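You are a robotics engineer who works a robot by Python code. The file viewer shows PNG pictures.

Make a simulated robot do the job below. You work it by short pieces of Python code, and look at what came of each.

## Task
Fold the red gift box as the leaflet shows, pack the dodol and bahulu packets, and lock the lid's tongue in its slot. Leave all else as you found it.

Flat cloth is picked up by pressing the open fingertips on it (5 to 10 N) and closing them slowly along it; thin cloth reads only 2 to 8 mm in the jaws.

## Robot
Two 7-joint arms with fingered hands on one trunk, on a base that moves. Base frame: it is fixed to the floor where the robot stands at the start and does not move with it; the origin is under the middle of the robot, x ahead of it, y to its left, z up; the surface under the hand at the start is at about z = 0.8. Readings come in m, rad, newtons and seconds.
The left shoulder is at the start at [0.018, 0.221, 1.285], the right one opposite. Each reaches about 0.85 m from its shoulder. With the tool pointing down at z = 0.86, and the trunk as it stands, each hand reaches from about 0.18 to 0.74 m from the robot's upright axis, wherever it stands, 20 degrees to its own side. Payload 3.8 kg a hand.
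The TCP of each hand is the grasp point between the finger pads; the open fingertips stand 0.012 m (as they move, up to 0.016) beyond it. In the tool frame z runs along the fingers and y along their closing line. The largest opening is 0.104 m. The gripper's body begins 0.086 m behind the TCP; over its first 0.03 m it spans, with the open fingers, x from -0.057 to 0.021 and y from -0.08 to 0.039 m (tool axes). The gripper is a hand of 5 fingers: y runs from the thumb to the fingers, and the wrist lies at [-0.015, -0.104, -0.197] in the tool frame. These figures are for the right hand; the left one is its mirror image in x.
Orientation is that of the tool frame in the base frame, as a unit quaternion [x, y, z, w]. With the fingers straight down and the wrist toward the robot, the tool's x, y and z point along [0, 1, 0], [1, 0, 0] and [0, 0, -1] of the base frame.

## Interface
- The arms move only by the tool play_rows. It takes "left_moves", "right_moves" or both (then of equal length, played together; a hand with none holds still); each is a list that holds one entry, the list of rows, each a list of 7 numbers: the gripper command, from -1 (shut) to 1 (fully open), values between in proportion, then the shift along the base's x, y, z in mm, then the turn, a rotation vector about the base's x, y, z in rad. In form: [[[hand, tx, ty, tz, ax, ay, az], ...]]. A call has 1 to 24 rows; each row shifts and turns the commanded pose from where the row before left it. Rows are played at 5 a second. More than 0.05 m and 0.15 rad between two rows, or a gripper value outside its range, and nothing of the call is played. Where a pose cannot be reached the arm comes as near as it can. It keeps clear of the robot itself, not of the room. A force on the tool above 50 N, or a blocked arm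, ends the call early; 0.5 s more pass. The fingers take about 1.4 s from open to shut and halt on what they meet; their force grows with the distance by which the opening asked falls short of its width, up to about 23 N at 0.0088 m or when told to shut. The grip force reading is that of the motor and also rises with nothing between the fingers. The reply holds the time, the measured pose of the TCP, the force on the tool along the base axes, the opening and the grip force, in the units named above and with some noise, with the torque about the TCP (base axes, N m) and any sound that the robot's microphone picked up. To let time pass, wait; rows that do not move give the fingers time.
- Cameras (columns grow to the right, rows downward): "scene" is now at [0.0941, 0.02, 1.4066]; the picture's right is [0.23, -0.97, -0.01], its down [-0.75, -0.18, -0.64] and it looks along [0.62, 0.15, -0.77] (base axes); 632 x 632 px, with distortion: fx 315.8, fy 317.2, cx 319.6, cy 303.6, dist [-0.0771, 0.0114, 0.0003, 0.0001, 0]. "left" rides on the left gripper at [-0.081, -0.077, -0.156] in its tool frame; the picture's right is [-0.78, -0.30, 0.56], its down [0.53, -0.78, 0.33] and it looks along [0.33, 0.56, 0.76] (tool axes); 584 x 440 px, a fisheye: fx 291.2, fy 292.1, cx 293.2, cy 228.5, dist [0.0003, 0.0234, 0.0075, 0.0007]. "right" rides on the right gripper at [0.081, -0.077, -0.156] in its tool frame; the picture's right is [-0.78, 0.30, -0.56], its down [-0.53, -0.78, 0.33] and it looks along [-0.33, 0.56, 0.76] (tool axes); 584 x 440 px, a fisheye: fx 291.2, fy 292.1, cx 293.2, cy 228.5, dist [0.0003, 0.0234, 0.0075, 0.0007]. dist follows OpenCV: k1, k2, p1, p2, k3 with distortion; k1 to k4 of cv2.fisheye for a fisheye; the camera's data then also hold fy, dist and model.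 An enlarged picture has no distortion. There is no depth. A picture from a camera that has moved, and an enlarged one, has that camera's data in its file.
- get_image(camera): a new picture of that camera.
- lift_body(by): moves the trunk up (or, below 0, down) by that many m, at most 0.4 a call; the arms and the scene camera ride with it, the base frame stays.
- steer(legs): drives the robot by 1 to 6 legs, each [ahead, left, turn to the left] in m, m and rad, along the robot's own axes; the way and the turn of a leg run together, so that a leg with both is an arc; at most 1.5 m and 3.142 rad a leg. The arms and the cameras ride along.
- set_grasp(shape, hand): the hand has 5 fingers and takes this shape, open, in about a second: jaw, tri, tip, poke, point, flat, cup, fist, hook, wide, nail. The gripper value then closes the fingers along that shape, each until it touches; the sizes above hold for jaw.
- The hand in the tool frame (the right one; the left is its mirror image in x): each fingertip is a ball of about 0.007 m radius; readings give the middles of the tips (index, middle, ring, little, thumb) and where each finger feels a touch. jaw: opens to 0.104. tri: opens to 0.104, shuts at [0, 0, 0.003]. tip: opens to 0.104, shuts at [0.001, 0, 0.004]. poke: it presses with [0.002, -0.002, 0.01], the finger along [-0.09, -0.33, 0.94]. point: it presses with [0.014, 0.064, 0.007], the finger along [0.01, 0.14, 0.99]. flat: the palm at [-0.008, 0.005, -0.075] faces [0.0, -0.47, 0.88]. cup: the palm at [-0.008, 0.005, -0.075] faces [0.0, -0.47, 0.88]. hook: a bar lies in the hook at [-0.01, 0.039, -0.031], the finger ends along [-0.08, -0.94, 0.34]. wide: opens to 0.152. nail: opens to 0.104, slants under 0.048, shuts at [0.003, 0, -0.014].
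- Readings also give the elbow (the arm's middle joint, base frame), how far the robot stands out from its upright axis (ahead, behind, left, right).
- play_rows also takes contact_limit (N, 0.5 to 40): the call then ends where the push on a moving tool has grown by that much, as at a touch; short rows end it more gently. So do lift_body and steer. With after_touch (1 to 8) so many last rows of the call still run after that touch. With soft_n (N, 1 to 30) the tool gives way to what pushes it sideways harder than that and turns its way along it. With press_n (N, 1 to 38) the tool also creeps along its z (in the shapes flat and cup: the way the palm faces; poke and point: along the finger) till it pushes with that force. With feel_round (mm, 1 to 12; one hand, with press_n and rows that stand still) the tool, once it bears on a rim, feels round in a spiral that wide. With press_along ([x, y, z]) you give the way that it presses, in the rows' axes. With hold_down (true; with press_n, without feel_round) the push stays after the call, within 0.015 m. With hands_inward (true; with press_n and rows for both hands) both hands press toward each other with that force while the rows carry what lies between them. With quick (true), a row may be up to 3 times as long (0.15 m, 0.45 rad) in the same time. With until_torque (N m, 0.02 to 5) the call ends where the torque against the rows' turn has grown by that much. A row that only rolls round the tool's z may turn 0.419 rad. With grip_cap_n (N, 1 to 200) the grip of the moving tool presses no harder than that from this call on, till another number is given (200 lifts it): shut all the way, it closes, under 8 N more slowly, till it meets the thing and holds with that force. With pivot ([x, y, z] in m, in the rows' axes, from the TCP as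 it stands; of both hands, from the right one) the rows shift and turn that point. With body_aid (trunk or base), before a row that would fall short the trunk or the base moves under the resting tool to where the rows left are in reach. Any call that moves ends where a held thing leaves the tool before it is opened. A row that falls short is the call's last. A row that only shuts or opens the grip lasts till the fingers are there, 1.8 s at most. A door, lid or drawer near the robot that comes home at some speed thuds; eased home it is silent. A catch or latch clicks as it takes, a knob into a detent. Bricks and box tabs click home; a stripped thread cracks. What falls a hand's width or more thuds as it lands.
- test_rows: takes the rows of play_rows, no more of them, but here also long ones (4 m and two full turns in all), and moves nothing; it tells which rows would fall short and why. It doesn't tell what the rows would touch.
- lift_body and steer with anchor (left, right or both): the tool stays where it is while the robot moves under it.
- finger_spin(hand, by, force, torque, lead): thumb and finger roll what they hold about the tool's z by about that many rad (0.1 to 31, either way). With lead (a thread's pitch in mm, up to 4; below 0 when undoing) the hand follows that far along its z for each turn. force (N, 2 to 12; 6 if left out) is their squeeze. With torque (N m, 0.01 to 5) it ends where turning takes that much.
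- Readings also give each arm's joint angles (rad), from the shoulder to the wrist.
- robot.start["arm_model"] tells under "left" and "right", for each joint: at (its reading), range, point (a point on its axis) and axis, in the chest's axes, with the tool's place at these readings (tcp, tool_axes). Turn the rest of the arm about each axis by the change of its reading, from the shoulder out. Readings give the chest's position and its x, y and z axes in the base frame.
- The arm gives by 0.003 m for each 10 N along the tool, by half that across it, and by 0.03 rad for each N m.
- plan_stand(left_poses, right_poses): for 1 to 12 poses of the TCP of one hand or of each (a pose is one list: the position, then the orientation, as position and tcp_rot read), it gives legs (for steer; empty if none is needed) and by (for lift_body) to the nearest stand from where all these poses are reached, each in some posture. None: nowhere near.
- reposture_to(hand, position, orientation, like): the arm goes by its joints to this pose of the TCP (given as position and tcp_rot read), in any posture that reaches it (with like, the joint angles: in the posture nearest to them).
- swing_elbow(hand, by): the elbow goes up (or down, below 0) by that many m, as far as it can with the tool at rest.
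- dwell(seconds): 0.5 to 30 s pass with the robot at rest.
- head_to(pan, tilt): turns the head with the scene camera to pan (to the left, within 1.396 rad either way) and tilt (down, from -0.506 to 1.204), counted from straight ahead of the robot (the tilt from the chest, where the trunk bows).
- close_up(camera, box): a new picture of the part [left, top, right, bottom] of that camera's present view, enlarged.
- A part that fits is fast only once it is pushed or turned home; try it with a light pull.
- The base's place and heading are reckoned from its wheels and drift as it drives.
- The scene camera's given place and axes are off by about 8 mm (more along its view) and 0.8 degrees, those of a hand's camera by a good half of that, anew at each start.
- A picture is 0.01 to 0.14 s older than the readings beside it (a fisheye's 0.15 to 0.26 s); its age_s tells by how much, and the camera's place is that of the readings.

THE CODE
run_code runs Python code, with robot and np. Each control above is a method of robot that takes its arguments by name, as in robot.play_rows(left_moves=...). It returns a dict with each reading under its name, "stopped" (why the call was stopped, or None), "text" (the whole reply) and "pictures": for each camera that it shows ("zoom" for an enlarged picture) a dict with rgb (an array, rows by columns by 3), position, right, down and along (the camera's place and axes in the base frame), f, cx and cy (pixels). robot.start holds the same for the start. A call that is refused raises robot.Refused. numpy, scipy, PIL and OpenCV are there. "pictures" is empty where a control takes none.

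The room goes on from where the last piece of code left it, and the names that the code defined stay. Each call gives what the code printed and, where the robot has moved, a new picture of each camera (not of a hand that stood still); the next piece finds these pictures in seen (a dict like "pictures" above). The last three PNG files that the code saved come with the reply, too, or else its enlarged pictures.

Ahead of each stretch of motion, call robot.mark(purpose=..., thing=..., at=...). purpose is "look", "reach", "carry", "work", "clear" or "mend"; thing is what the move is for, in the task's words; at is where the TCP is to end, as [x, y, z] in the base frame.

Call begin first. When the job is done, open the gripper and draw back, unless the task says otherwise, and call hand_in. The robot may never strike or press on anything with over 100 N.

Request:
begin()

```text
The code runs in /workdir/runs/start0.
time: 0.0
left_position: [0.4853, 0.2535, 0.9483]
left_tcp_rot: [0.707, 0.707, 0.0, 0.0]
left_contact_force: [0.0, 0.7, -0.3]
left_wrist_torque: [-0.05, 0.0, 0.01]
left_finger_gap: 0.1036
left_grasp_force: 0.1
left_shape: jaw
left_fingertips: [[-0.0057, 0.057, 0.0036], [0.0108, 0.0593, 0.0041], [0.0274, 0.0603, 0.0001], [0.0433, 0.0572, -0.0195], [0.0001, -0.0593, 0.002]]
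left_joint angles: [0.187, 0.579, -0.199, 1.979, 0.401, -1.353, 0.387]
left_elbow: [0.0859, 0.3775, 1.043]
right_position: [0.3361, -0.1408, 0.9578]
right_tcp_rot: [0.707, 0.707, 0.0, -0.001]
right_contact_force: [-0.1, -0.1, -0.4]
right_wrist_torque: [0.0, -0.03, 0.0]
right_finger_gap: 0.1036
right_grasp_force: 0.0
right_shape: jaw
right_fingertips: [[0.0053, 0.0582, 0.0032], [-0.0113, 0.0589, 0.004], [-0.0278, 0.0587, -0.0006], [-0.0423, 0.0577, -0.0183], [0.0002, -0.0598, 0.0025]]
right_joint angles: [-0.211, 0.326, -0.347, 2.485, -0.073, -1.56, 0.468]
right_elbow: [-0.0228, -0.302, 1.0084]
trunk travel left (down, up): [-0.357, 0.1]
robot x, y, heading: [-0.0027, 0.0037, -0.0]
stands out: [0.561, 0.316, 0.451, 0.369]
chest position: [-0.0224, -0.0002, 1.2857]
chest axes: [[0.9996, 0.0, -0.0278], [0.0, 1.0, 0.0], [0.0278, 0.0, 0.9996]]
head pan, tilt: [0.237, 0.853]
at 0 s; pictures: scene, right, left
```

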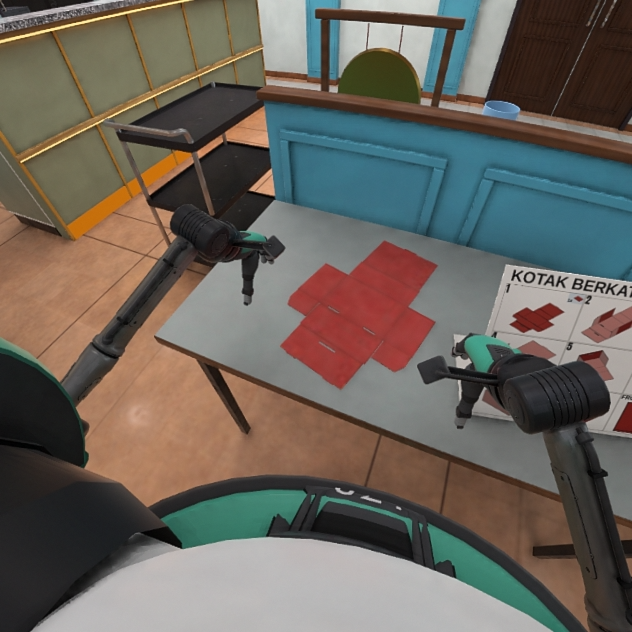

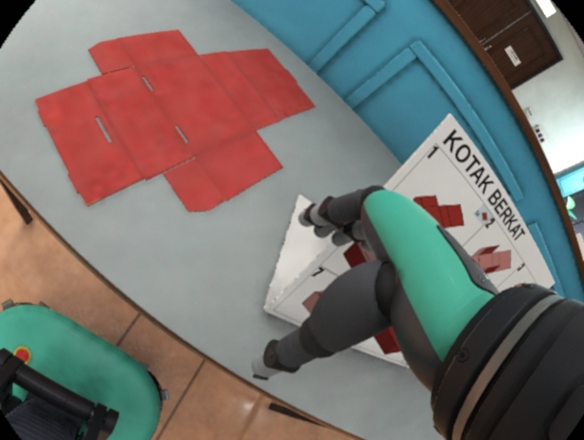

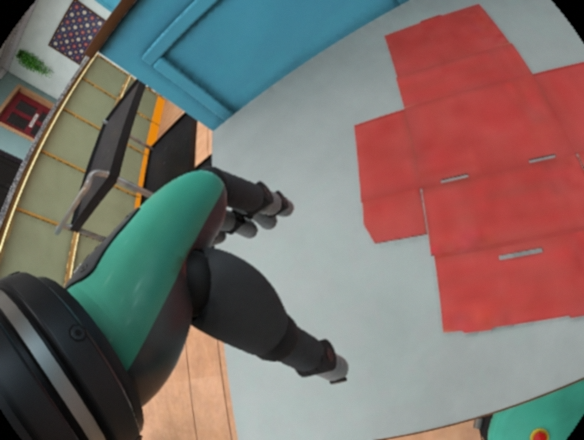

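```python
print(robot.start.keys())
for k,v in robot.start['pictures'].items():
    print(k,{a:(b if a!='rgb' else b.shape) for a,b in v.items()})
print(robot.start['arm_model'])
r=robot.close_up(camera='scene',box=[260,220,460,420])
from PIL import Image
Image.fromarray(r['pictures']['zoom']['rgb']).save('a.png')
print({a:(b if a!='rgb' else b.shape) for a,b in r['pictures']['zoom'].items()})
r=robot.close_up(camera='scene',box=[450,250,632,450])
Image.fromarray(r['pictures']['zoom']['rgb']).save('b.png')
```

```text
dict_keys(['stopped', 'text', 'time', 'left_position', 'left_tcp_rot', 'left_contact_force', 'left_wrist_torque', 'left_finger_gap', 'left_grasp_force', 'left_shape', 'left_fingertips', 'left_joint angles', 'left_elbow', 'right_position', 'right_tcp_rot', 'right_contact_force', 'right_wrist_torque', 'right_finger_gap', 'right_grasp_force', 'right_shape', 'right_fingertips', 'right_joint angles', 'right_elbow', 'trunk travel left (down, up)', 'robot x, y, heading', 'stands out', 'chest position', 'chest axes', 'head pan, tilt', 'pictures', 'arm_model'])
scene {'position': array([0.0941, 0.02  , 1.4066]), 'right': array([ 0.2345, -0.9721, -0.0065]), 'down': array([-0.7505, -0.1768, -0.6368]), 'along': array([ 0.6179,  0.1542, -0.771 ]), 'f': 315.8, 'cx': 319.6, 'cy': 303.6, 'fy': 317.2, 'dist': array([-0.0771,  0.0114,  0.0003,  0.0001,  0.    ]), 'model': 'radial', 'age_s': 0.038, 'rgb': (632, 632, 3)}
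right {'position': array([ 0.2591, -0.0585,  1.1138]), 'right': array([ 0.2961, -0.7759,  0.5571]), 'down': array([-0.7762, -0.5353, -0.333 ]), 'along': array([ 0.5566, -0.3339, -0.7607]), 'f': 291.2, 'cx': 293.2, 'cy': 228.5, 'fy': 292.1, 'dist': array([0.0003, 0.0234, 0.0075, 0.0007]), 'model': 'fisheye', 'age_s': 0.219, 'rgb': (440, 584, 3)}
left {'position': array([0.4089, 0.1714, 1.1034]), 'right': array([-0.2962, -0.7758, -0.5572]), 'down': array([-0.7776,  0.5347, -0.3309]), 'along': array([ 0.5546,  0.3353, -0.7615]), 'f': 291.2, 'cx': 293.2, 'cy': 228.5, 'fy': 292.1, 'dist': array([0.0003, 0.0234, 0.0075, 0.0007]), 'model': 'fisheye', 'age_s': 0.233, 'rgb': (440, 584, 3)}
{'left': {'at': [0.1864, 0.5798, -0.19967, 1.97868, 0.40177, -1.35315, 0.38816], 'range': [[-1.15192, 2.96706], [-0.40143, 2.56563], [-2.56563, 2.56563], [0.03491, 2.51327], [-2.86234, 2.86234], [-2.00713, 2.00713], [-3.00197, 3.00197]], 'point': [[0.0399, 0.152, 0.0003], [0.0399, 0.2211, 0.0003], [0.0535, 0.2691, -0.0718], [0.1143, 0.3761, -0.2376], [0.2183, 0.3503, -0.2176], [0.4059, 0.2679, -0.1295], [0.4402, 0.2679, -0.1725]], 'axis': [[0.0, -1.0, 0.0], [0.9826, 0.0, 0.1855], [-0.1552, -0.5479, 0.822], [-0.0952, -0.8199, -0.5645], [-0.8411, 0.3696, -0.3949], [-0.2958, -0.9256, -0.2361], [-0.6238, 0.0, 0.7816]], 'slides': [False, False, False, False, False, False, False], 'tcp': [0.5158, 0.2529, -0.3238], 'tool_axes': [[0.0, 1.0, 0.0], [0.9996, 0.0, 0.0278], [0.0278, 0.0, -0.9996]]}, 'right': {'at': [-0.21066, 0.32603, -0.34732, 2.48448, -0.07261, -1.55998, 0.4674], 'range': [[-1.15192, 2.96706], [-0.40143, 2.56563], [-2.56563, 2.56563], [0.03491, 2.51327], [-2.86234, 2.86234], [-2.00713, 2.00713], [-3.00197, 3.00197]], 'point': [[0.0399, -0.1521, 0.0002], [0.0399, -0.2211, 0.0002], [0.0225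, -0.2492, -0.0809], [0.0086, -0.3051, -0.2793], [0.0999, -0.2561, -0.2455], [0.2571, -0.1556, -0.1232], [0.2914, -0.1556, -0.1662]], 'axis': [[0.0, -1.0, 0.0], [-0.9779, 0.0, 0.209], [-0.198, -0.3202, -0.9264], [0.3959, -0.8908, 0.2233], [0.7045, 0.4505, 0.5484], [0.3521, -0.8928, 0.2811], [0.6238, 0.0, -0.7816]], 'slides': [False, False, False, False, False, False, False], 'tcp': [0.3669, -0.1406, -0.3175], 'tool_axes': [[0.0, 1.0, 0.0], [0.9996, 0.0, 0.0278], [0.0278, 0.0, -0.9996]]}}
{'position': array([0.0941, 0.02  , 1.4066]), 'right': array([ 0.2345, -0.9721, -0.0065]), 'down': array([-0.7505, -0.1768, -0.6368]), 'along': array([ 0.6179,  0.1542, -0.771 ]), 'f': 976.4, 'cx': 186.6, 'cy': 263.5, 'age_s': 0.038, 'rgb': (632, 632, 3)}
at 0 s; pictures: a.png, b.png
```

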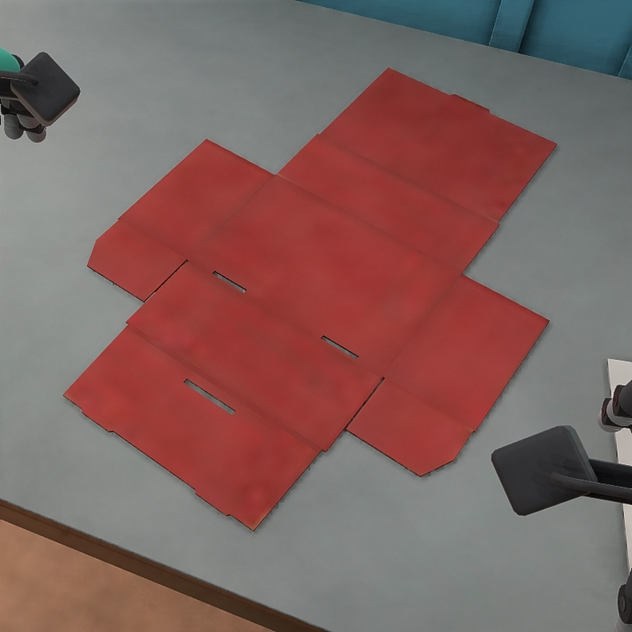

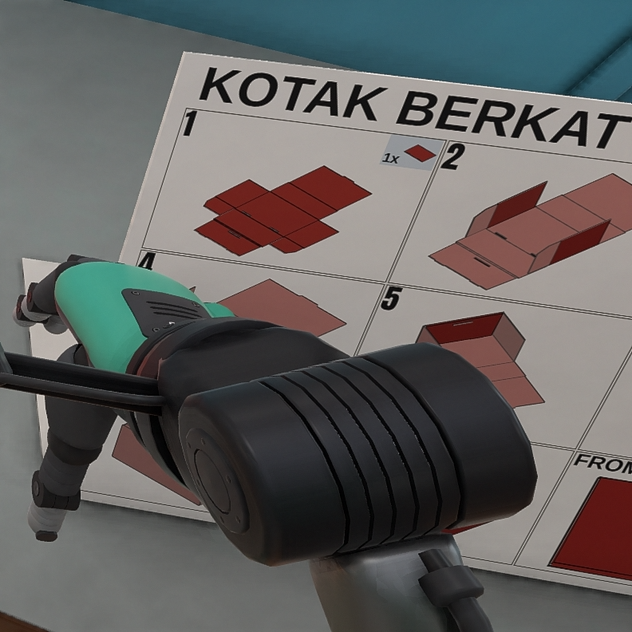

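```python
robot.mark(purpose='look',thing='leaflet and packets',at=[0.336,-0.141,0.958])
r=robot.head_to(pan=-0.5,tilt=0.8)
print(r['text'])
```

```text
time: 1.5
left_position: [0.4853, 0.2535, 0.9483]
left_tcp_rot: [0.707, 0.707, 0.0, 0.0]
left_contact_force: [0.8, 0.1, 0.0]
left_wrist_torque: [-0.03, 0.01, 0.01]
left_finger_gap: 0.1036
left_grasp_force: 0.0
left_shape: jaw
left_fingertips: [[-0.0057, 0.057, 0.0036], [0.0108, 0.0593, 0.0041], [0.0274, 0.0603, 0.0001], [0.0433, 0.0572, -0.0195], [0.0001, -0.0593, 0.002]]
left_joint angles: [0.187, 0.579, -0.199, 1.979, 0.401, -1.353, 0.387]
left_elbow: [0.0859, 0.3775, 1.043]
right_position: [0.3361, -0.1408, 0.9579]
right_tcp_rot: [0.707, 0.707, 0.0, -0.001]
right_contact_force: [-0.8, -0.2, 0.8]
right_wrist_torque: [-0.02, -0.01, 0.02]
right_finger_gap: 0.1036
right_grasp_force: 0.0
right_shape: jaw
right_fingertips: [[0.0053, 0.0582, 0.0032], [-0.0113, 0.0589, 0.004], [-0.0278, 0.0587, -0.0006], [-0.0423, 0.0577, -0.0183], [0.0002, -0.0598, 0.0025]]
right_joint angles: [-0.211, 0.326, -0.347, 2.485, -0.073, -1.56, 0.468]
right_elbow: [-0.0228, -0.302, 1.0084]
trunk travel left (down, up): [-0.357, 0.1]
robot x, y, heading: [-0.0027, 0.0037, -0.0]
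stands out: [0.561, 0.316, 0.451, 0.369]
chest position: [-0.0225, -0.0002, 1.2857]
chest axes: [[0.9996, 0.0, -0.0278], [0.0, 1.0, 0.0], [0.0278, 0.0, 0.9996]]
head pan, tilt: [-0.499, 0.801]
at 1 s; pictures: scene
```

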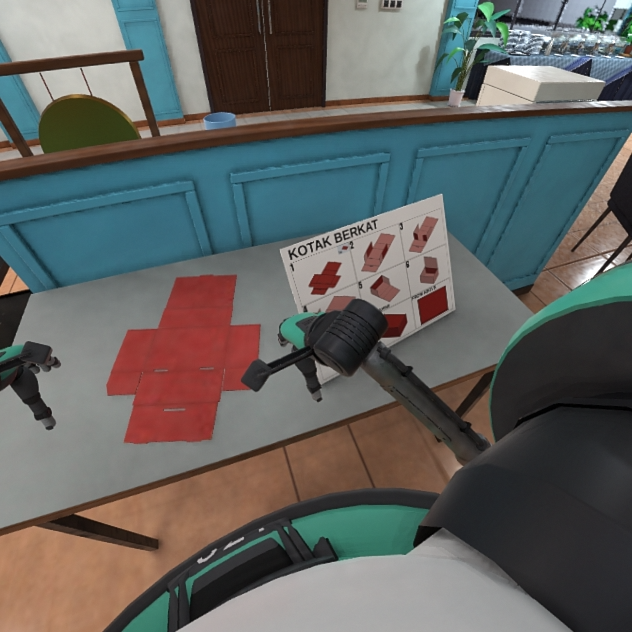

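```python
def zoom(cam,box,name):
    r=robot.close_up(camera=cam,box=box)
    p=r['pictures']['zoom']
    Image.fromarray(p['rgb']).save(name)
    return p
zoom('scene',[270,185,470,385],'a.png')
zoom('scene',[345,200,455,310],'b.png')
zoom('right',[250,100,584,400],'c.png')
```

```text
at 1 s; pictures: a.png, b.png, c.png
```

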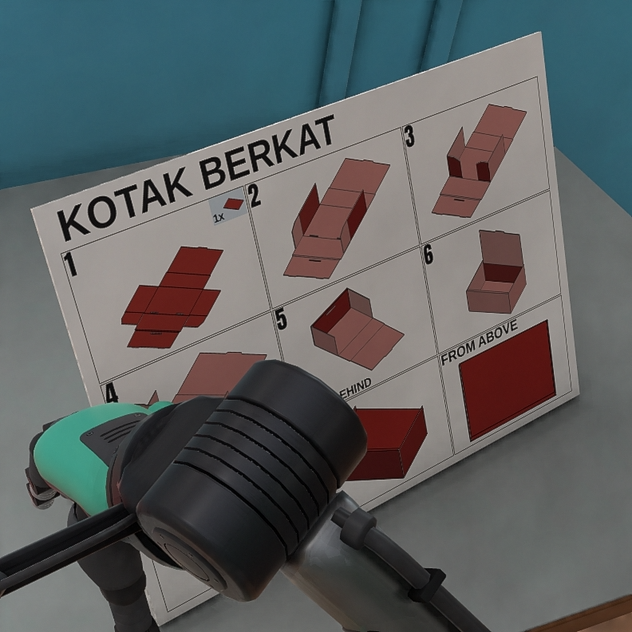

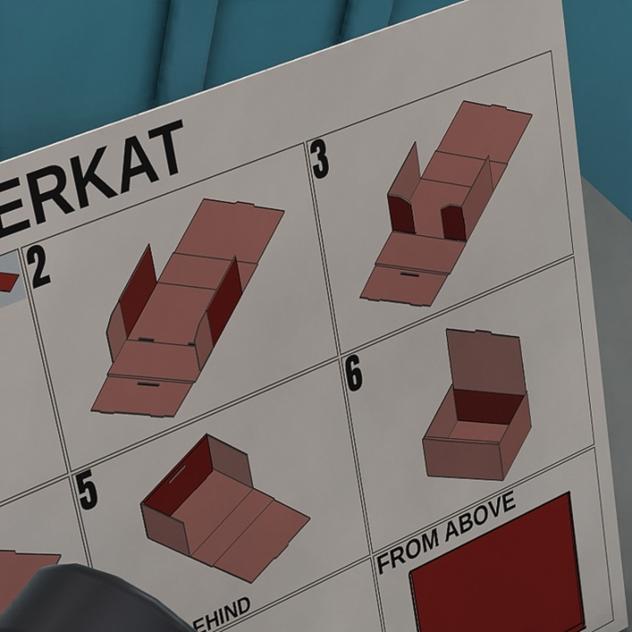

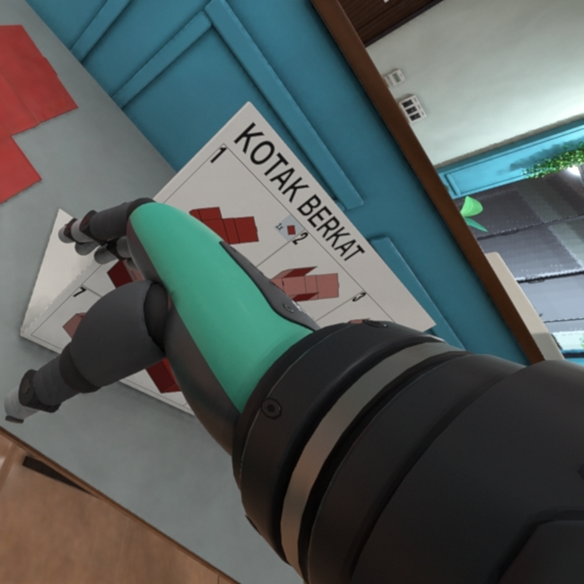

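```python
import cv2
from scipy.spatial.transform import Rotation as Rot
np.set_printoptions(precision=4,suppress=True,linewidth=160)
def ray(p,u,v):
    fx=p['f'];fy=p.get('fy',fx)
    K=np.array([[fx,0,p['cx']],[0,fy,p['cy']],[0,0,1.]])
    m=p.get('model',None)
    pt=np.array([[[u,v]]],float)
    if m=='fisheye':
        x,y=cv2.fisheye.undistortPoints(pt,K,np.array(p['dist'],float))[0,0]
    elif m=='radial':
        x,y=cv2.undistortPointsIter(pt,K,np.array(p['dist'],float),None,None,(3,100,1e-9))[0,0]
    else:
        x,y=(u-p['cx'])/fx,(v-p['cy'])/fy
    d=x*np.array(p['right'])+y*np.array(p['down'])+np.array(p['along'])
    return np.array(p['position']),d/np.linalg.norm(d)
def onz(p,u,v,z):
    o,d=ray(p,u,v); return o+d*(z-o[2])/d[2]
def proj(p,X):
    X=np.atleast_2d(np.array(X,float))-np.array(p['position'])
    C=np.stack([X@np.array(p['right']),X@np.array(p['down']),X@np.array(p['along'])],1)
    fx=p['f'];fy=p.get('fy',fx);m=p.get('model',None)
    if m=='fisheye':
        r=np.hypot(C[:,0],C[:,1]);th=np.arctan2(r,C[:,2]);k=p['dist']
        td=th*(1+k[0]*th**2+k[1]*th**4+k[2]*th**6+k[3]*th**8)
        x=C[:,0]/np.maximum(r,1e-9)*td;y=C[:,1]/np.maximum(r,1e-9)*td
    else:
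        x=C[:,0]/C[:,2];y=C[:,1]/C[:,2]
        if m=='radial':
            k1,k2,p1,p2,k3=p['dist'];r2=x*x+y*y;s=1+k1*r2+k2*r2**2+k3*r2**3
            x,y=x*s+2*p1*x*y+p2*(r2+2*x*x),y*s+p1*(r2+2*y*y)+2*p2*x*y
    return np.stack([fx*x+p['cx'],fy*y+p['cy']],1)
def tri(obs):
    A=np.zeros((3,3));b=np.zeros(3);R=[]
    for p,u,v in obs:
        o,d=ray(p,u,v);M=np.eye(3)-np.outer(d,d);A+=M;b+=M@o;R.append((o,M))
    X=np.linalg.solve(A,b)
    return X,[round(float(np.linalg.norm(M@(X-o)))*1000,1) for o,M in R]
S0=robot.start['pictures']
zs=zoom('scene',[95,260,285,450],'a.png')
zl=zoom('left',[330,0,584,345],'b.png')
zr=zoom('right',[20,0,330,240],'c.png')
for z in (zs,zl,zr): print({a:(b if a!='rgb' else b.shape) for a,b in z.items()})
```

```text
{'position': array([ 0.0889, -0.042 ,  1.4113]), 'right': array([-0.4778, -0.8783,  0.0133]), 'down': array([-0.6495,  0.343 , -0.6786]), 'along': array([ 0.5915, -0.3329, -0.7344]), 'f': 983.3, 'cx': 739.8, 'cy': 146.4, 'age_s': 0.032, 'rgb': (632, 632, 3)}
{'position': array([0.4088, 0.1714, 1.1034]), 'right': array([-0.2962, -0.7758, -0.5572]), 'down': array([-0.7776,  0.5346, -0.3309]), 'along': array([ 0.5546,  0.3353, -0.7615]), 'f': 210.7, 'cx': 131.9, 'cy': 451.7, 'age_s': 0.227, 'rgb': (584, 584, 3)}
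{'position': array([ 0.2591, -0.0585,  1.1138]), 'right': array([ 0.2961, -0.7759,  0.5571]), 'down': array([-0.7761, -0.5353, -0.3331]), 'along': array([ 0.5566, -0.3338, -0.7606]), 'f': 253.5, 'cx': 543.5, 'cy': 543.5, 'age_s': 0.213, 'rgb': (584, 584, 3)}
at 1 s; pictures: a.png, b.png, c.png
```

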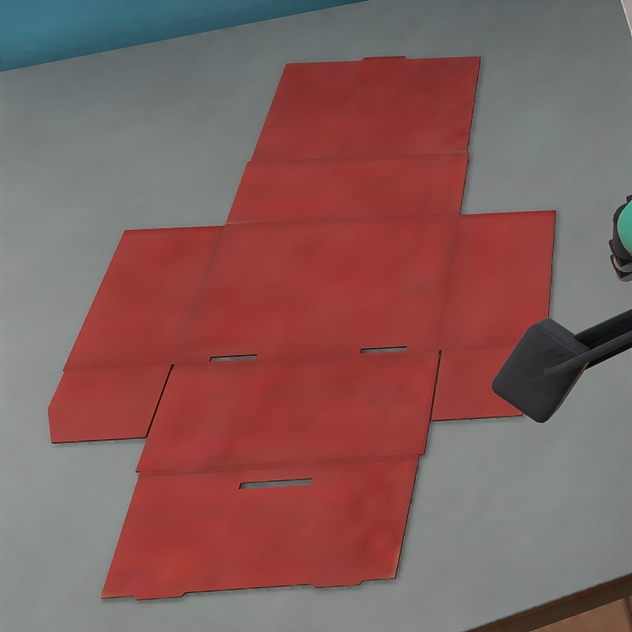

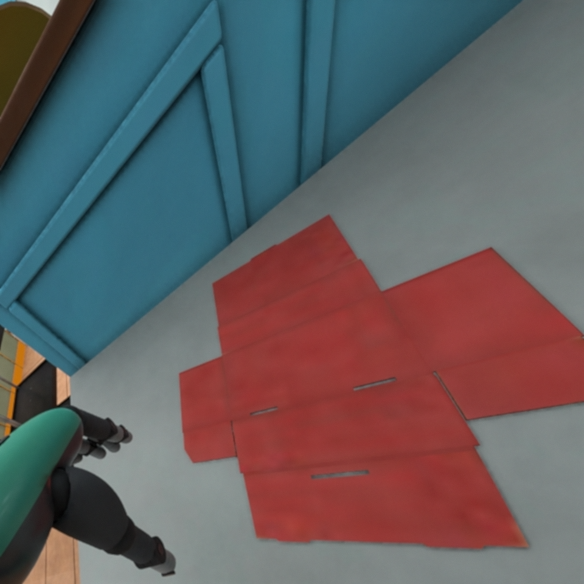

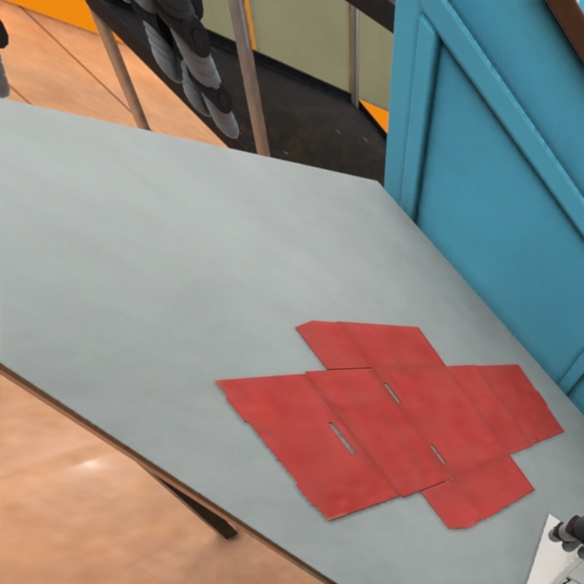

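```python
z0=dict(position=S0['scene']['position'],right=S0['scene']['right'],down=S0['scene']['down'],along=S0['scene']['along'],f=976.4,cx=186.6,cy=263.5)
pts={
'lidL':[(z0,388,68),(zs,287,64),(zl,212,283),(zr,518,364)],
'lidR':[(z0,557,145),(zs,481,56),(zl,330,214),(zr,563,432)],
'sLb':[(z0,206,139),(zs,125,230),(zl,179,374),(zr,418,327)],
'sRb':[(z0,549,320),(zs,556,210),(zl,491,247),(zr,534,490)],
'bLb':[(z0,277,175),(zs,226,225),(zl,223,356),(zr,446,366)],
'bRb':[(z0,464,274),(zs,460,214),(zl,382,292),(zr,510,454)],
'bLf':[(z0,187,260),(zs,173,365),(zl,232,421),(zr,372,368)],
'bRf':[(z0,384,377),(zs,440,350),(zl,436,372),(zr,453,477)],
'inL':[(z0,63,396),(zs,102,598),(zl,257,537),(zr,216,380)],
'inR':[(z0,253,530),(zs,396,578),(zl,529,547),(zr,329,520)],
'fwL':[(z0,125,324),(zs,136,472),(zl,240,473),(zr,305,372)],
'fwR':[(z0,327,451),(zs,425,454),(zl,480,445),(zr,403,497)],
}
for k,o in pts.items():
    print(k,tri(o),tri(o[2:])[0],[onz(*a,0.8)[:2] for a in o])
```

```text
lidL (array([0.8703, 0.005 , 0.7919]), [4.8, 8.6, 4.4, 9.2]) [0.8574 0.0083 0.7977] [array([0.8622, 0.0097]), array([ 0.8632, -0.0037]), array([0.8648, 0.0054]), array([0.8407, 0.0081])]
lidR (array([ 0.7887, -0.1543,  0.7976]), [6.2, 9.0, 5.9, 12.0]) [ 0.7765 -0.1483  0.8023] [array([ 0.7894, -0.1483]), array([ 0.792 , -0.1626]), array([ 0.7925, -0.1603]), array([ 0.7649, -0.1453])]
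sLb (array([0.731 , 0.1568, 0.7896]), [5.0, 10.1, 2.7, 8.0]) [0.7203 0.158  0.7933] [array([0.7256, 0.1584]), array([0.7266, 0.1454]), array([0.7166, 0.1574]), array([0.7068, 0.1533])]
sRb (array([ 0.5802, -0.1472,  0.805 ]), [7.8, 8.9, 3.2, 10.0]) [ 0.575  -0.1449  0.8054] [array([ 0.5893, -0.1423]), array([ 0.589 , -0.1567]), array([ 0.5846, -0.1575]), array([ 0.5721, -0.1431])]
bLb (array([0.6939, 0.0843, 0.7951]), [6.0, 9.2, 2.5, 8.5]) [0.6844 0.086  0.7977] [array([0.6954, 0.0882]), array([0.6953, 0.0759]), array([0.6864, 0.0849]), array([0.6764, 0.0851])]
bRb (array([ 0.613 , -0.0807,  0.8029]), [6.3, 8.1, 2.1, 7.9]) [ 0.6071 -0.0783  0.8037] [array([ 0.6204, -0.0764]), array([ 0.6207, -0.0883]), array([ 0.6139, -0.0851]), array([ 0.6057, -0.077 ])]
bLf (array([0.5766, 0.136 , 0.8005]), [7.3, 9.4, 4.1, 6.7]) [0.5725 0.1373 0.7973] [array([0.5839, 0.1419]), array([0.5835, 0.1289]), array([0.5723, 0.1369]), array([0.5683, 0.1359])]
bRf (array([ 0.4967, -0.0304,  0.809 ]), [7.7, 8.7, 1.8, 7.3]) [ 0.4933 -0.0301  0.806 ] [array([ 0.5084, -0.0251]), array([ 0.5081, -0.0379]), array([ 0.4975, -0.0364]), array([ 0.4946, -0.0284])]
inL (array([0.4279, 0.19  , 0.8095]), [7.3, 8.7, 5.0, 6.1]) [0.4255 0.1934 0.8001] [array([0.4385, 0.1993]), array([0.4385, 0.1866]), array([0.4246, 0.1939]), array([0.4264, 0.1929])]
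inR (array([0.3588, 0.0376, 0.8128]), [8.6, 8.3, 3.7, 5.2]) [0.3554 0.0371 0.8064] [array([0.3694, 0.0456]), array([0.368 , 0.0315]), array([0.3538, 0.0345]), array([0.3579, 0.0388])]
fwL (array([0.503 , 0.1665, 0.8031]), [7.0, 9.9, 4.7, 6.7]) [0.5007 0.1691 0.7956] [array([0.5109, 0.1732]), array([0.5122, 0.1602]), array([0.4998, 0.169 ]), array([0.497 , 0.1661])]
fwR (array([0.4269, 0.0007, 0.8103]), [8.0, 8.4, 2.8, 6.0]) [0.4239 0.0005 0.8054] [array([0.4384, 0.0067]), array([ 0.4369, -0.0063]), array([ 0.4251, -0.0035]), array([0.4256, 0.002 ])]
at 1 s; pictures: none, as the robot has not moved
```

```python
zoom('scene',[380,180,580,380],'a.png')
zoom('scene',[440,0,632,192],'b.png')
zoom('scene',[100,60,300,260],'c.png')
for uv in [(281,249),(443,194),(456,310),(325,385)]:
    print(onz(seen['scene'],*uv,0.8))
for uv in [(31,292),(448,232),(535,315),(0,528),(497,365)]:
    print('table',onz(seen['scene'],*uv,0.8))
for uv in [(276,200),(156,336)]:
    print('table',onz(S0['scene'],*uv,0.8))
```

```text
[ 0.842 -0.323  0.8  ]
[ 0.8758 -1.0468  0.8   ]
[ 0.3926 -0.6272  0.8   ]
[ 0.3685 -0.2165  0.8   ]
table [1.0078 0.3912 0.8   ]
table [ 0.6682 -0.8685  0.8   ]
table [ 0.2759 -0.8091  0.8   ]
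table [0.3832 0.401  0.8   ]
table [ 0.2213 -0.5895  0.8   ]
table [0.9962 0.3971 0.8   ]
table [0.3963 0.4931 0.8   ]
at 1 s; pictures: a.png, b.png, c.png
```

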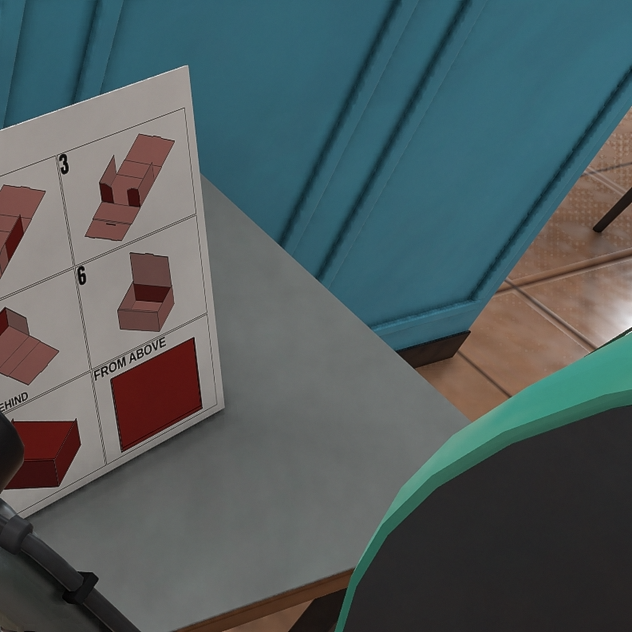

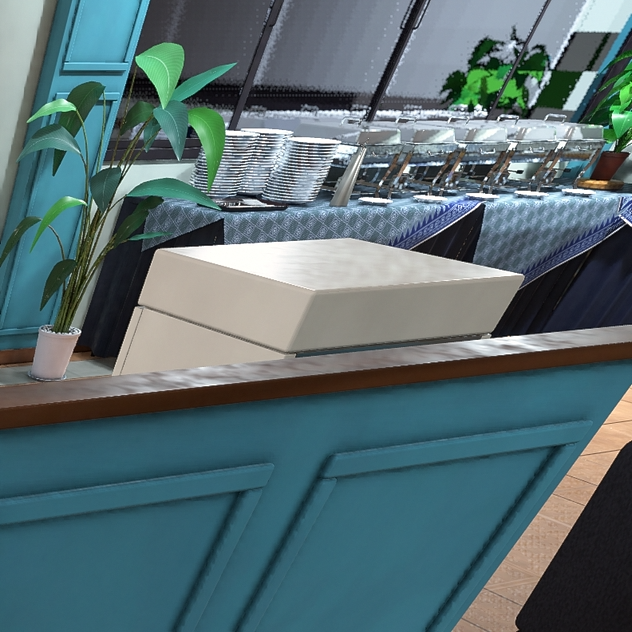

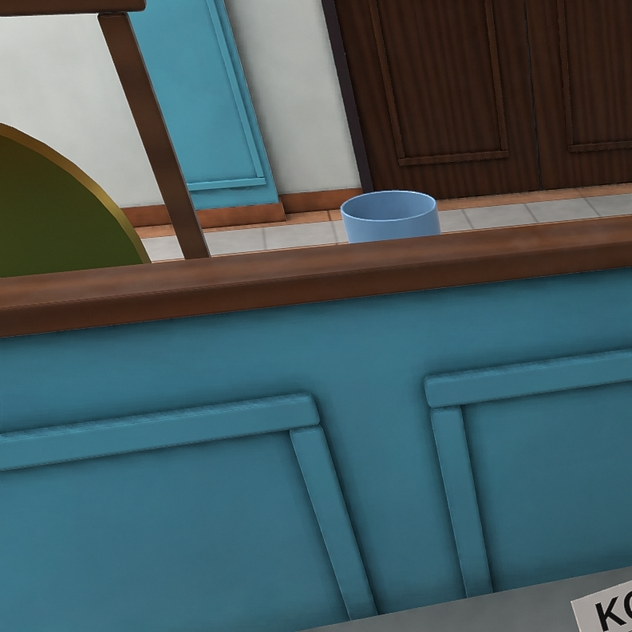

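```python
S1=seen['scene']
R0=S0['right']
print('top-left',tri([(S0['scene'],506,264),(S1,281,249),(R0,449,114)]))
print('top-right',tri([(S1,443,194),(R0,553,284)]))
print('base back-left',tri([(S0['scene'],455,334),(R0,301,195)]),onz(R0,301,195,0.8))
print('base front-left',onz(R0,265,309,0.8))
zoom('right',[240,170,400,330],'a.png')
zoom('scene',[265,295,365,405],'b.png')
zoom('left',[0,0,300,300],'c.png')
```

```text
top-left (array([ 0.5389, -0.2031,  1.0467]), [8.0, 6.4, 1.8])
top-right (array([ 0.5558, -0.6416,  1.0459]), [2.5, 2.5])
base back-left (array([ 0.6199, -0.2163,  0.7253]), [3.6, 3.6]) [ 0.5492 -0.1885  0.8   ]
base front-left [ 0.3649 -0.1992  0.8   ]
at 1 s; pictures: a.png, b.png, c.png
```

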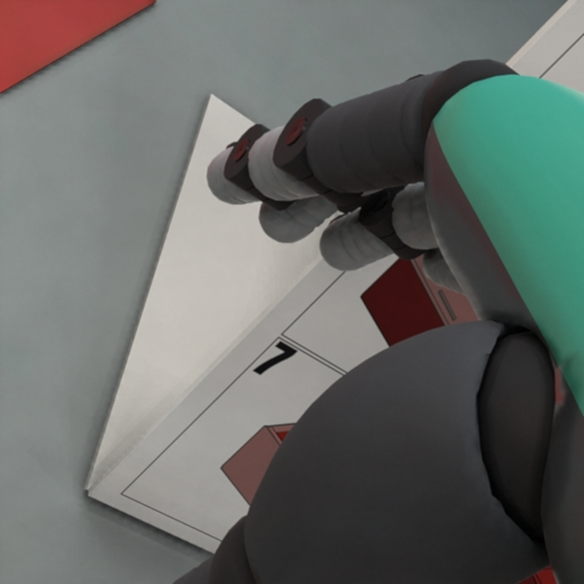

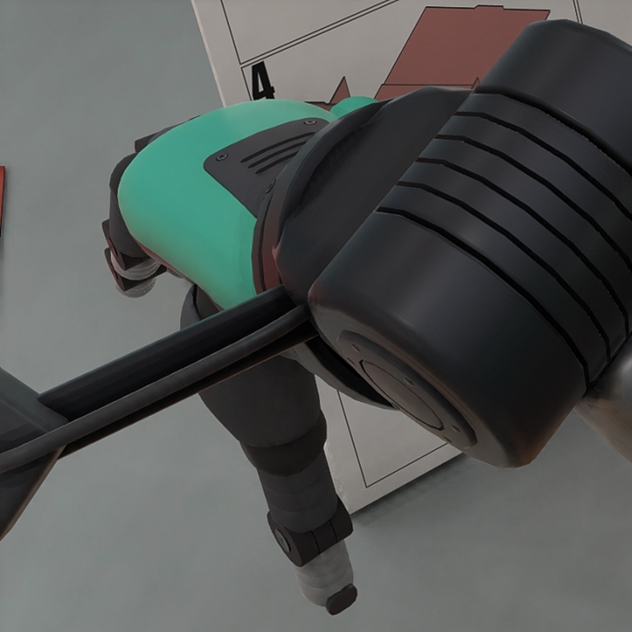

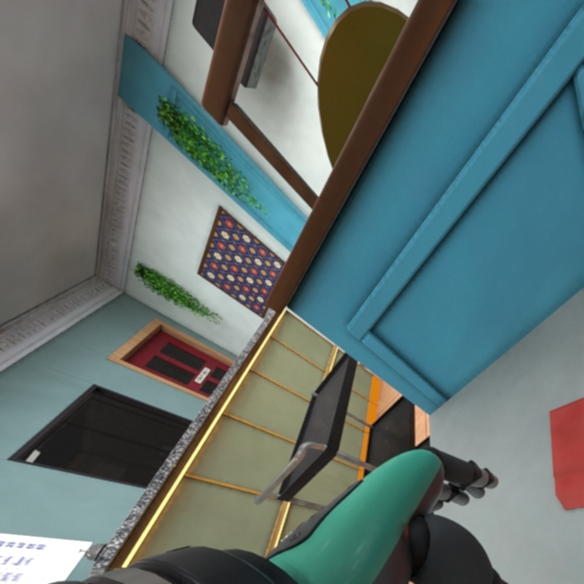

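```python
zoom('scene',[95,320,185,410],'a.png')
zoom('scene',[115,365,225,475],'b.png')
zoom('right',[150,110,300,230],'c.png')
```

```text
at 1 s; pictures: a.png, b.png, c.png
```

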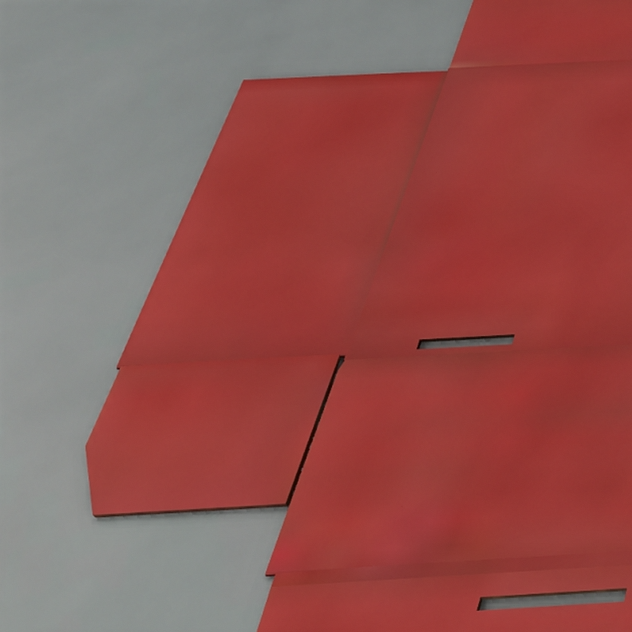

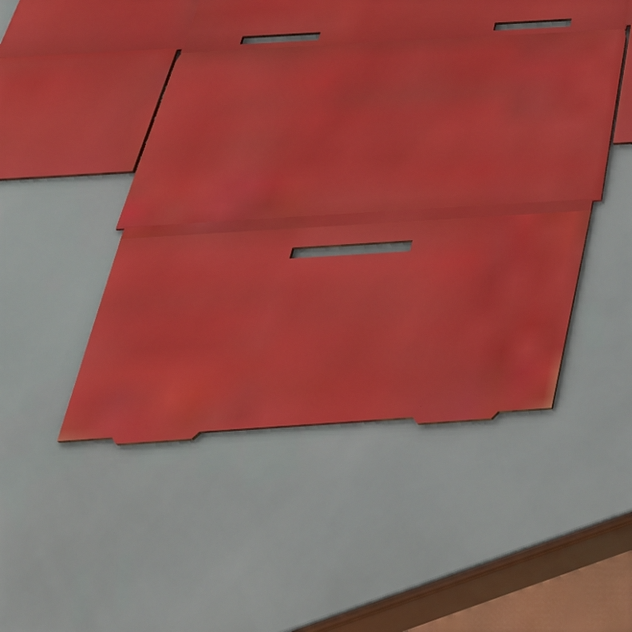

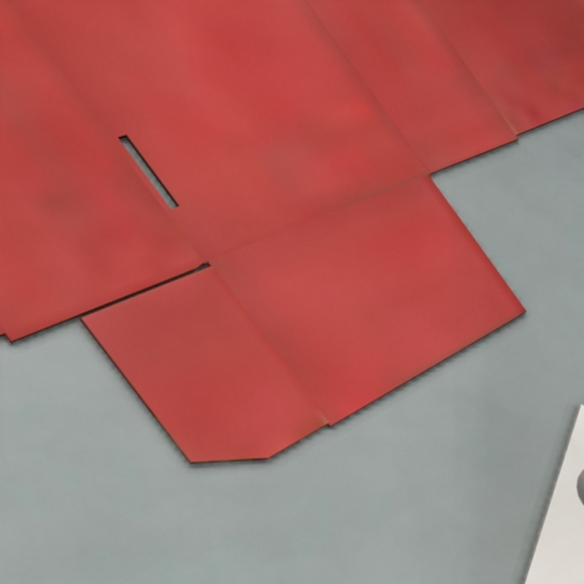

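```python
from scipy.optimize import least_squares
def corr(p,e):
    q=dict(p)
    B=np.stack([p['right'],p['down'],p['along']],1).astype(float)
    U,_,Vt=np.linalg.svd(B);B=U@Vt
    B2=B@Rot.from_rotvec(e[3:]).as_matrix()
    q['position']=np.array(p['position'])+B@e[:3]
    q['right'],q['down'],q['along']=B2[:,0],B2[:,1],B2[:,2]
    return q
def model(g):
    W,D,H,Hf,Li,Wi,Ll,Wl=g
    return {'lidL':(D/2+Ll,Wl/2),'lidR':(D/2+Ll,-Wl/2),'sLb':(D/2,W/2+H),'sRb':(D/2,-W/2-H),'bLb':(D/2,W/2),'bRb':(D/2,-W/2),
    'bLf':(-D/2,W/2),'bRf':(-D/2,-W/2),'inL':(-D/2-Li,Wi/2),'inR':(-D/2-Li,-Wi/2),'fwL':(-D/2-Hf,W/2),'fwR':(-D/2-Hf,-W/2)}
camof={id(z0):0,id(zs):0,id(zl):1,id(zr):2}
def res(x):
    E=x[:18].reshape(3,6);cx,cy,th,z=x[18:22];m=model(x[22:]);out=[]
    c,s=np.cos(th),np.sin(th)
    for k,o in pts.items():
        u,v=m[k];X=[cx+c*u-s*v,cy+s*u+c*v,z]
        for p,a,b in o:
            out+=list((proj(corr(p,E[camof[id(p)]]),X)[0]-[a,b])/1.2)
    out+=list(E[0]/[.005,.005,.008,.009,.009,.009])+list(E[1]/[.003,.003,.004,.005,.005,.005])+list(E[2]/[.003,.003,.004,.005,.005,.005])
    out.append((z-0.8015)/0.01)
    return np.array(out)
x0=np.r_[np.zeros(18),0.59,0.03,-0.43,0.8,0.18,0.123,0.076,0.078,0.157,0.17,0.19,0.175]
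sol=least_squares(res,x0,x_scale=0.01)
x=sol.x;print(x[:18].reshape(3,6),x[18:22],x[22:],np.sqrt(np.mean(sol.fun**2)))
print(np.sqrt(np.diag(np.linalg.inv(sol.jac.T@sol.jac)))[18:])
print(sol.fun[:96].reshape(12,8).round(1))
```

```text
[[-0.0005  0.0078 -0.0162 -0.0014 -0.0039 -0.0056]
 [-0.001   0.0025  0.0073  0.0022 -0.0031  0.0077]
 [ 0.0006  0.0009 -0.0087  0.0018  0.0045  0.0002]] [ 0.5927  0.0324 -0.4185  0.7974] [0.1848 0.1251 0.0755 0.0787 0.1577 0.1724 0.1882 0.1766] 0.6799526825611445
[0.004  0.002  0.0031 0.0037 0.0014 0.0011 0.0007 0.0008 0.0013 0.0013 0.0018 0.0016]
[[-0.2 -0.3 -0.7  0.   0.6  0.4 -0.  -0. ]
 [ 0.2 -0.8 -0.5  0.5  0.   0.4  1.2 -0.7]
 [ 0.6 -0.2  0.4 -0.   0.3 -1.   0.4  0.2]
 [ 1.1  0.2 -0.2 -0.3  0.4  0.3  0.9 -0.6]
 [-1.8 -0.3 -1.5  0.3 -0.9 -0.3 -0.1 -0.5]
 [-0.8  0.1  0.8  0.1  0.9 -0.9  0.   0.5]
 [ 0.8  0.8  1.1  0.   0.2 -0.2 -0.1  0.5]
 [-0.3  0.5  0.2  0.2 -1.4  0.3 -0.   0. ]
 [ 0.2 -0.5 -0.1 -0.2 -0.1  0.7 -0.3  0.6]
 [ 0.9  0.8 -0.4 -0.4 -0.3 -0.1 -0.6 -0. ]
 [ 0.8 -1.3  0.3 -0.2  0.4 -0.1  0.2 -0.5]
 [-0.6  1.  -0.4 -0.   0.3  0.3 -0.6  0. ]]
at 1 s; pictures: none, as the robot has not moved
```

```python
E=x[:18].reshape(3,6).copy()
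zoom('left',[290,320,380,410],'a.png')
zoom('left',[215,165,305,255],'b.png')
zoom('scene',[10,355,90,435],'c.png')
print(proj(corr(S0['left'],E[1]),np.array(robot.start['left_position'])+Rot.from_quat(robot.start['left_tcp_rot']).apply(robot.start['left_fingertips'])))
print(proj(S0['left'],np.array(robot.start['left_position'])+Rot.from_quat(robot.start['left_tcp_rot']).apply(robot.start['left_fingertips'])))
```

```text
[[281.2518 211.5788]
 [264.3854 221.8213]
 [245.146  230.8833]
 [213.5516 237.1005]
 [330.3468 372.2135]]
[[279.5398 214.7838]
 [263.1704 224.4503]
 [244.4841 233.0243]
 [213.8815 238.9275]
 [325.1124 369.962 ]]
at 1 s; pictures: a.png, b.png, c.png
```

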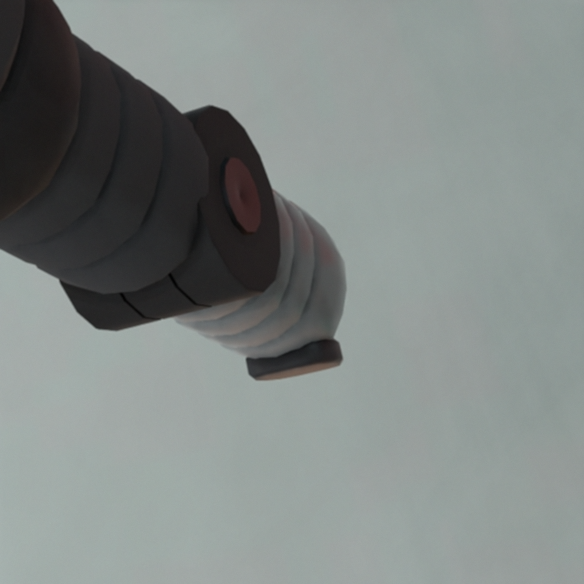

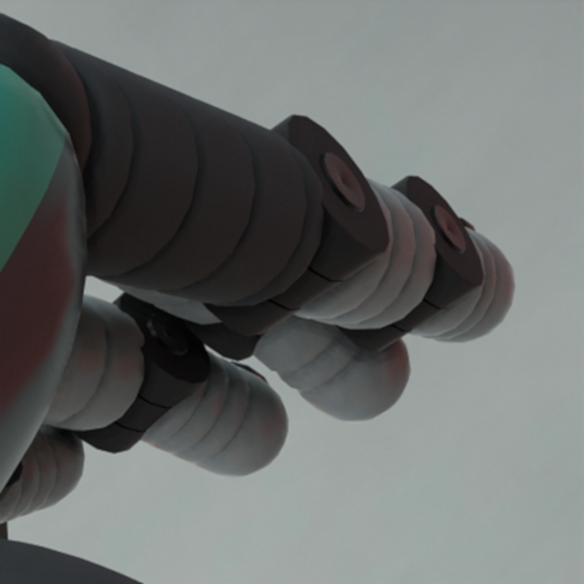

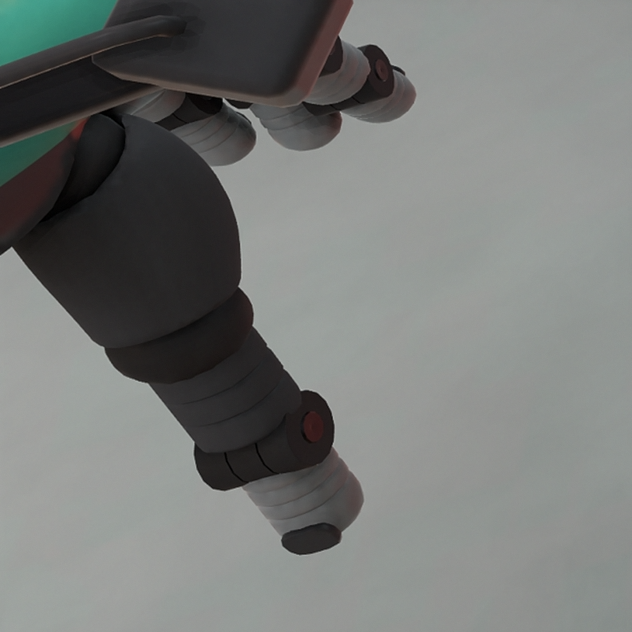

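```python
cS0=corr(S0['scene'],E[0]);cS1=corr(S1,E[0]);cL0=corr(S0['left'],E[1]);cR0=corr(S0['right'],E[2])
zt=0.797
print('estop',tri([(cR0,21,355),(cL0,540,436)]))
for uv in [(160,400),(150,372),(100,332),(30,303)]: print('base',onz(cR0,*uv,0.3),onz(cR0,*uv,0.45))
print('leg foot',onz(cS0,248,432,0.0),tri([(cS0,248,432),(cS1,157,548)]))
for p,uv in [(cS0,(156,336)),(cS0,(276,200)),(cS0,(400,436)),(cS0,(555,494)),(cS1,(0,528)),(cS1,(497,365)),(cS1,(31,292)),(cS1,(270,249)),(cS1,(448,232)),(cS1,(535,315))]:
    print('table',onz(p,*uv,zt))
print('leaflet TL',tri([(cS0,506,264),(cS1,281,249),(cR0,449,114)]),'TR',tri([(cS1,443,194),(cR0,553,284)]))
print(onz(cR0,301,195,0.8),onz(cR0,265,309,0.8),onz(cS1,456,310,0.8))
AM=robot.start['arm_model']
def fk(hand,q):
    m=AM[hand];R=np.eye(3);t=np.zeros(3);P=[];A=[]
    for i in range(7):
        p=np.array(m['point'][i]);a=np.array(m['axis'][i]);a=a/np.linalg.norm(a)
        P.append(R@p+t);A.append(R@a)
        Ri=Rot.from_rotvec(a*(q[i]-m['at'][i])).as_matrix()
        t=R@(p-Ri@p)+t;R=R@Ri
    return R@np.array(m['tcp'])+t,R@np.array(m['tool_axes']).T,np.array(P),np.array(A)
def ik(hand,pos,Rm,q0,chest=None,w=0.02):
    cp,cA=chest
    pos=cA@(np.array(pos)-cp);Rm=cA@Rm
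    rg=np.array(AM[hand]['range']);q0=np.clip(q0,rg[:,0]+0.031,rg[:,1]-0.031)
    def f(q):
        p,R,_,_=fk(hand,q)
        return np.r_[(p-pos)*10,Rot.from_matrix(R@Rm.T).as_rotvec()*2,(q-q0)*w]
    s=least_squares(f,q0,bounds=(rg[:,0]+0.03,rg[:,1]-0.03))
    P=fk(hand,s.x)[2]@cA+cp
    return s.x,np.linalg.norm(s.fun[:3])*100,np.degrees(np.linalg.norm(s.fun[3:6])/2),P
st=robot.start
ch=(np.array(st['chest position']),np.array(st['chest axes']))
print(ik('right',st['right_position'],Rot.from_quat(st['right_tcp_rot']).as_matrix(),np.array(st['right_joint angles']),ch))
```

```text
estop (array([0.0843, 0.1357, 0.2709]), [4.4, 4.4])
base [ 0.153  -0.2367  0.3   ] [ 0.1714 -0.2038  0.45  ]
base [ 0.212  -0.1824  0.3   ] [ 0.2196 -0.1594  0.45  ]
base [ 0.2435 -0.0195  0.3   ] [ 0.2454 -0.0263  0.45  ]
base [0.2088 0.1765 0.3   ] [0.217  0.1339 0.45  ]
leg foot [0.423  0.4364 0.    ] (array([0.3894, 0.3984, 0.1269]), [2.6, 2.6])
table [0.3811 0.4989 0.797 ]
table [0.9904 0.405  0.797 ]
table [ 0.2908 -0.0848  0.797 ]
table [ 0.2477 -0.3663  0.797 ]
table [0.369  0.4181 0.797 ]
table [ 0.2116 -0.5886  0.797 ]
table [1.0012 0.4115 0.797 ]
table [ 0.8547 -0.2821  0.797 ]
table [ 0.6666 -0.8678  0.797 ]
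table [ 0.2685 -0.8111  0.797 ]
leaflet TL (array([ 0.5162, -0.1936,  1.0597]), [1.9, 1.5, 0.4]) TR (array([ 0.54  , -0.6222,  1.0568]), [1.2, 1.2])
[ 0.5526 -0.191   0.8   ] [ 0.3632 -0.2016  0.8   ] [ 0.3842 -0.6226  0.8   ]
(array([-0.2088,  0.3251, -0.3457,  2.4819, -0.0694, -1.56  ,  0.4667]), np.float64(8.858094198001983e-05), np.float64(4.8246738774235545e-05), array([[ 0.0175, -0.1523,  1.2848],
       [ 0.0175, -0.2213,  1.2848],
       [-0.002 , -0.2493,  1.2041],
       [-0.021 , -0.3051,  1.0061],
       [ 0.0713, -0.2563,  1.0374],
       [ 0.232 , -0.1561,  1.1552],
       [ 0.265 , -0.156 ,  1.1112]]))
at 1 s; pictures: none, as the robot has not moved
```

```python
R00=np.array([[0,1,0],[1,0,0],[0,0,-1.]]).T
def Rz(d): return Rot.from_euler('z',d,degrees=True).as_matrix()
def Rx(d): return Rot.from_euler('x',d,degrees=True).as_matrix()
def Ry(d): return Rot.from_euler('y',d,degrees=True).as_matrix()
def ori(yaw,tilt=0,roll=0): return Rz(yaw)@R00@Rx(tilt)@Ry(roll)
qL=np.array(st['left_joint angles']);qR=np.array(st['right_joint angles'])
for dz in (0,-0.1):
  c2=(ch[0]+[0,0,dz],ch[1])
  for h,p,o in [('right',[0.45,-0.15,0.8],ori(90,-10)),('right',[0.45,-0.04,0.87],ori(90,-10)),('right',[0.45,-0.15,0.8],ori(90,-30)),('right',[0.53,-0.03,0.81],ori(45)),('right',[0.58,-0.145,0.81],ori(0)),('right',[0.53,-0.03,0.81],ori(90)),('right',[0.29,-0.0,0.8],ori(0,-10)),('right',[0.29,-0.0,0.8],ori(45,-10)),('right',[0.43,-0.0,0.82],ori(0,0)),('right',[0.68,-0.0,0.8],ori(0,10))]:
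    q,e1,e2,P=ik(h,p,o,qR,c2)
    print(dz,p,q.round(2),round(e1,1),round(e2,1),'elbow',P[3].round(2))
```

```text
0 [0.45, -0.15, 0.8] [ 0.36  0.18 -0.04  1.19  1.   -1.55 -1.63] 0.1 0.0 elbow [ 0.14 -0.27  1.02]
0 [0.45, -0.04, 0.87] [ 0.37  0.08 -0.22  1.42  0.95 -1.54 -1.31] 0.0 0.0 elbow [ 0.14 -0.24  1.02]
0 [0.45, -0.15, 0.8] [ 0.47  0.11  0.23  0.85  1.12 -1.69 -1.92] 0.1 0.0 elbow [ 0.17 -0.26  1.04]
0 [0.53, -0.03, 0.81] [ 0.44  0.07 -0.43  1.24  0.51 -1.01 -0.49] 0.1 0.0 elbow [ 0.16 -0.23  1.03]
0 [0.58, -0.145, 0.81] [ 0.44  0.12 -0.35  1.24  0.03 -0.98  0.35] 0.0 0.0 elbow [ 0.16 -0.25  1.03]
0 [0.53, -0.03, 0.81] [ 0.74 -0.08 -0.18  0.71  0.71 -1.34 -1.51] 0.2 0.0 elbow [ 0.23 -0.19  1.08]
0 [0.29, -0.0, 0.8] [-0.33  0.21 -0.82  1.96 -0.79 -1.06  1.02] 0.0 0.0 elbow [-0.06 -0.26  1.01]
0 [0.29, -0.0, 0.8] [-0.19  0.51 -0.74  2.03  0.14 -0.7   0.09] 0.0 0.0 elbow [-0.02 -0.35  1.02]
0 [0.43, -0.0, 0.82] [ 0.08 -0.   -0.61  1.69 -0.35 -1.2   0.66] 0.0 0.0 elbow [ 0.06 -0.2   0.99]
0 [0.68, -0.0, 0.8] [ 1.03 -0.26 -0.37  0.19 -0.07 -0.64  0.52] 40.7 8.1 elbow [ 0.27 -0.13  1.16]
-0.1 [0.45, -0.15, 0.8] [ 0.36  0.23 -0.04  1.48  1.07 -1.72 -1.38] 0.0 0.0 elbow [ 0.14 -0.29  0.93]
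-0.1 [0.45, -0.04, 0.87] [ 0.45  0.1  -0.21  1.62  0.99 -1.71 -1.09] 0.0 0.0 elbow [ 0.16 -0.24  0.93]
-0.1 [0.45, -0.15, 0.8] [ 0.38  0.13  0.19  1.28  1.23 -1.8  -1.59] 0.1 0.0 elbow [ 0.14 -0.26  0.92]
-0.1 [0.53, -0.03, 0.81] [ 0.48  0.09 -0.4   1.5   0.49 -1.28 -0.37] 0.0 0.0 elbow [ 0.17 -0.24  0.93]
-0.1 [0.58, -0.145, 0.81] [ 0.47  0.14 -0.32  1.5   0.07 -1.26  0.32] 0.0 0.0 elbow [ 0.17 -0.25  0.93]
-0.1 [0.53, -0.03, 0.81] [ 0.72 -0.02 -0.26  1.07  0.77 -1.57 -1.27] 0.1 0.0 elbow [ 0.23 -0.21  0.98]
-0.1 [0.29, -0.0, 0.8] [-0.29  0.21 -0.88  2.25 -0.73 -1.32  0.83] 0.0 0.0 elbow [-0.06 -0.26  0.9 ]
-0.1 [0.29, -0.0, 0.8] [-0.2   0.5  -0.66  2.33  0.19 -1.01  0.06] 0.0 0.0 elbow [-0.02 -0.34  0.92]
-0.1 [0.43, -0.0, 0.82] [ 0.16 -0.02 -0.62  1.91 -0.31 -1.49  0.57] 0.0 0.0 elbow [ 0.08 -0.2   0.9 ]
-0.1 [0.68, -0.0, 0.8] [ 1.2  -0.29 -0.31  0.2  -0.02 -0.87  0.44] 16.2 4.1 elbow [ 0.28 -0.13  1.1 ]
at 1 s; pictures: none, as the robot has not moved
```

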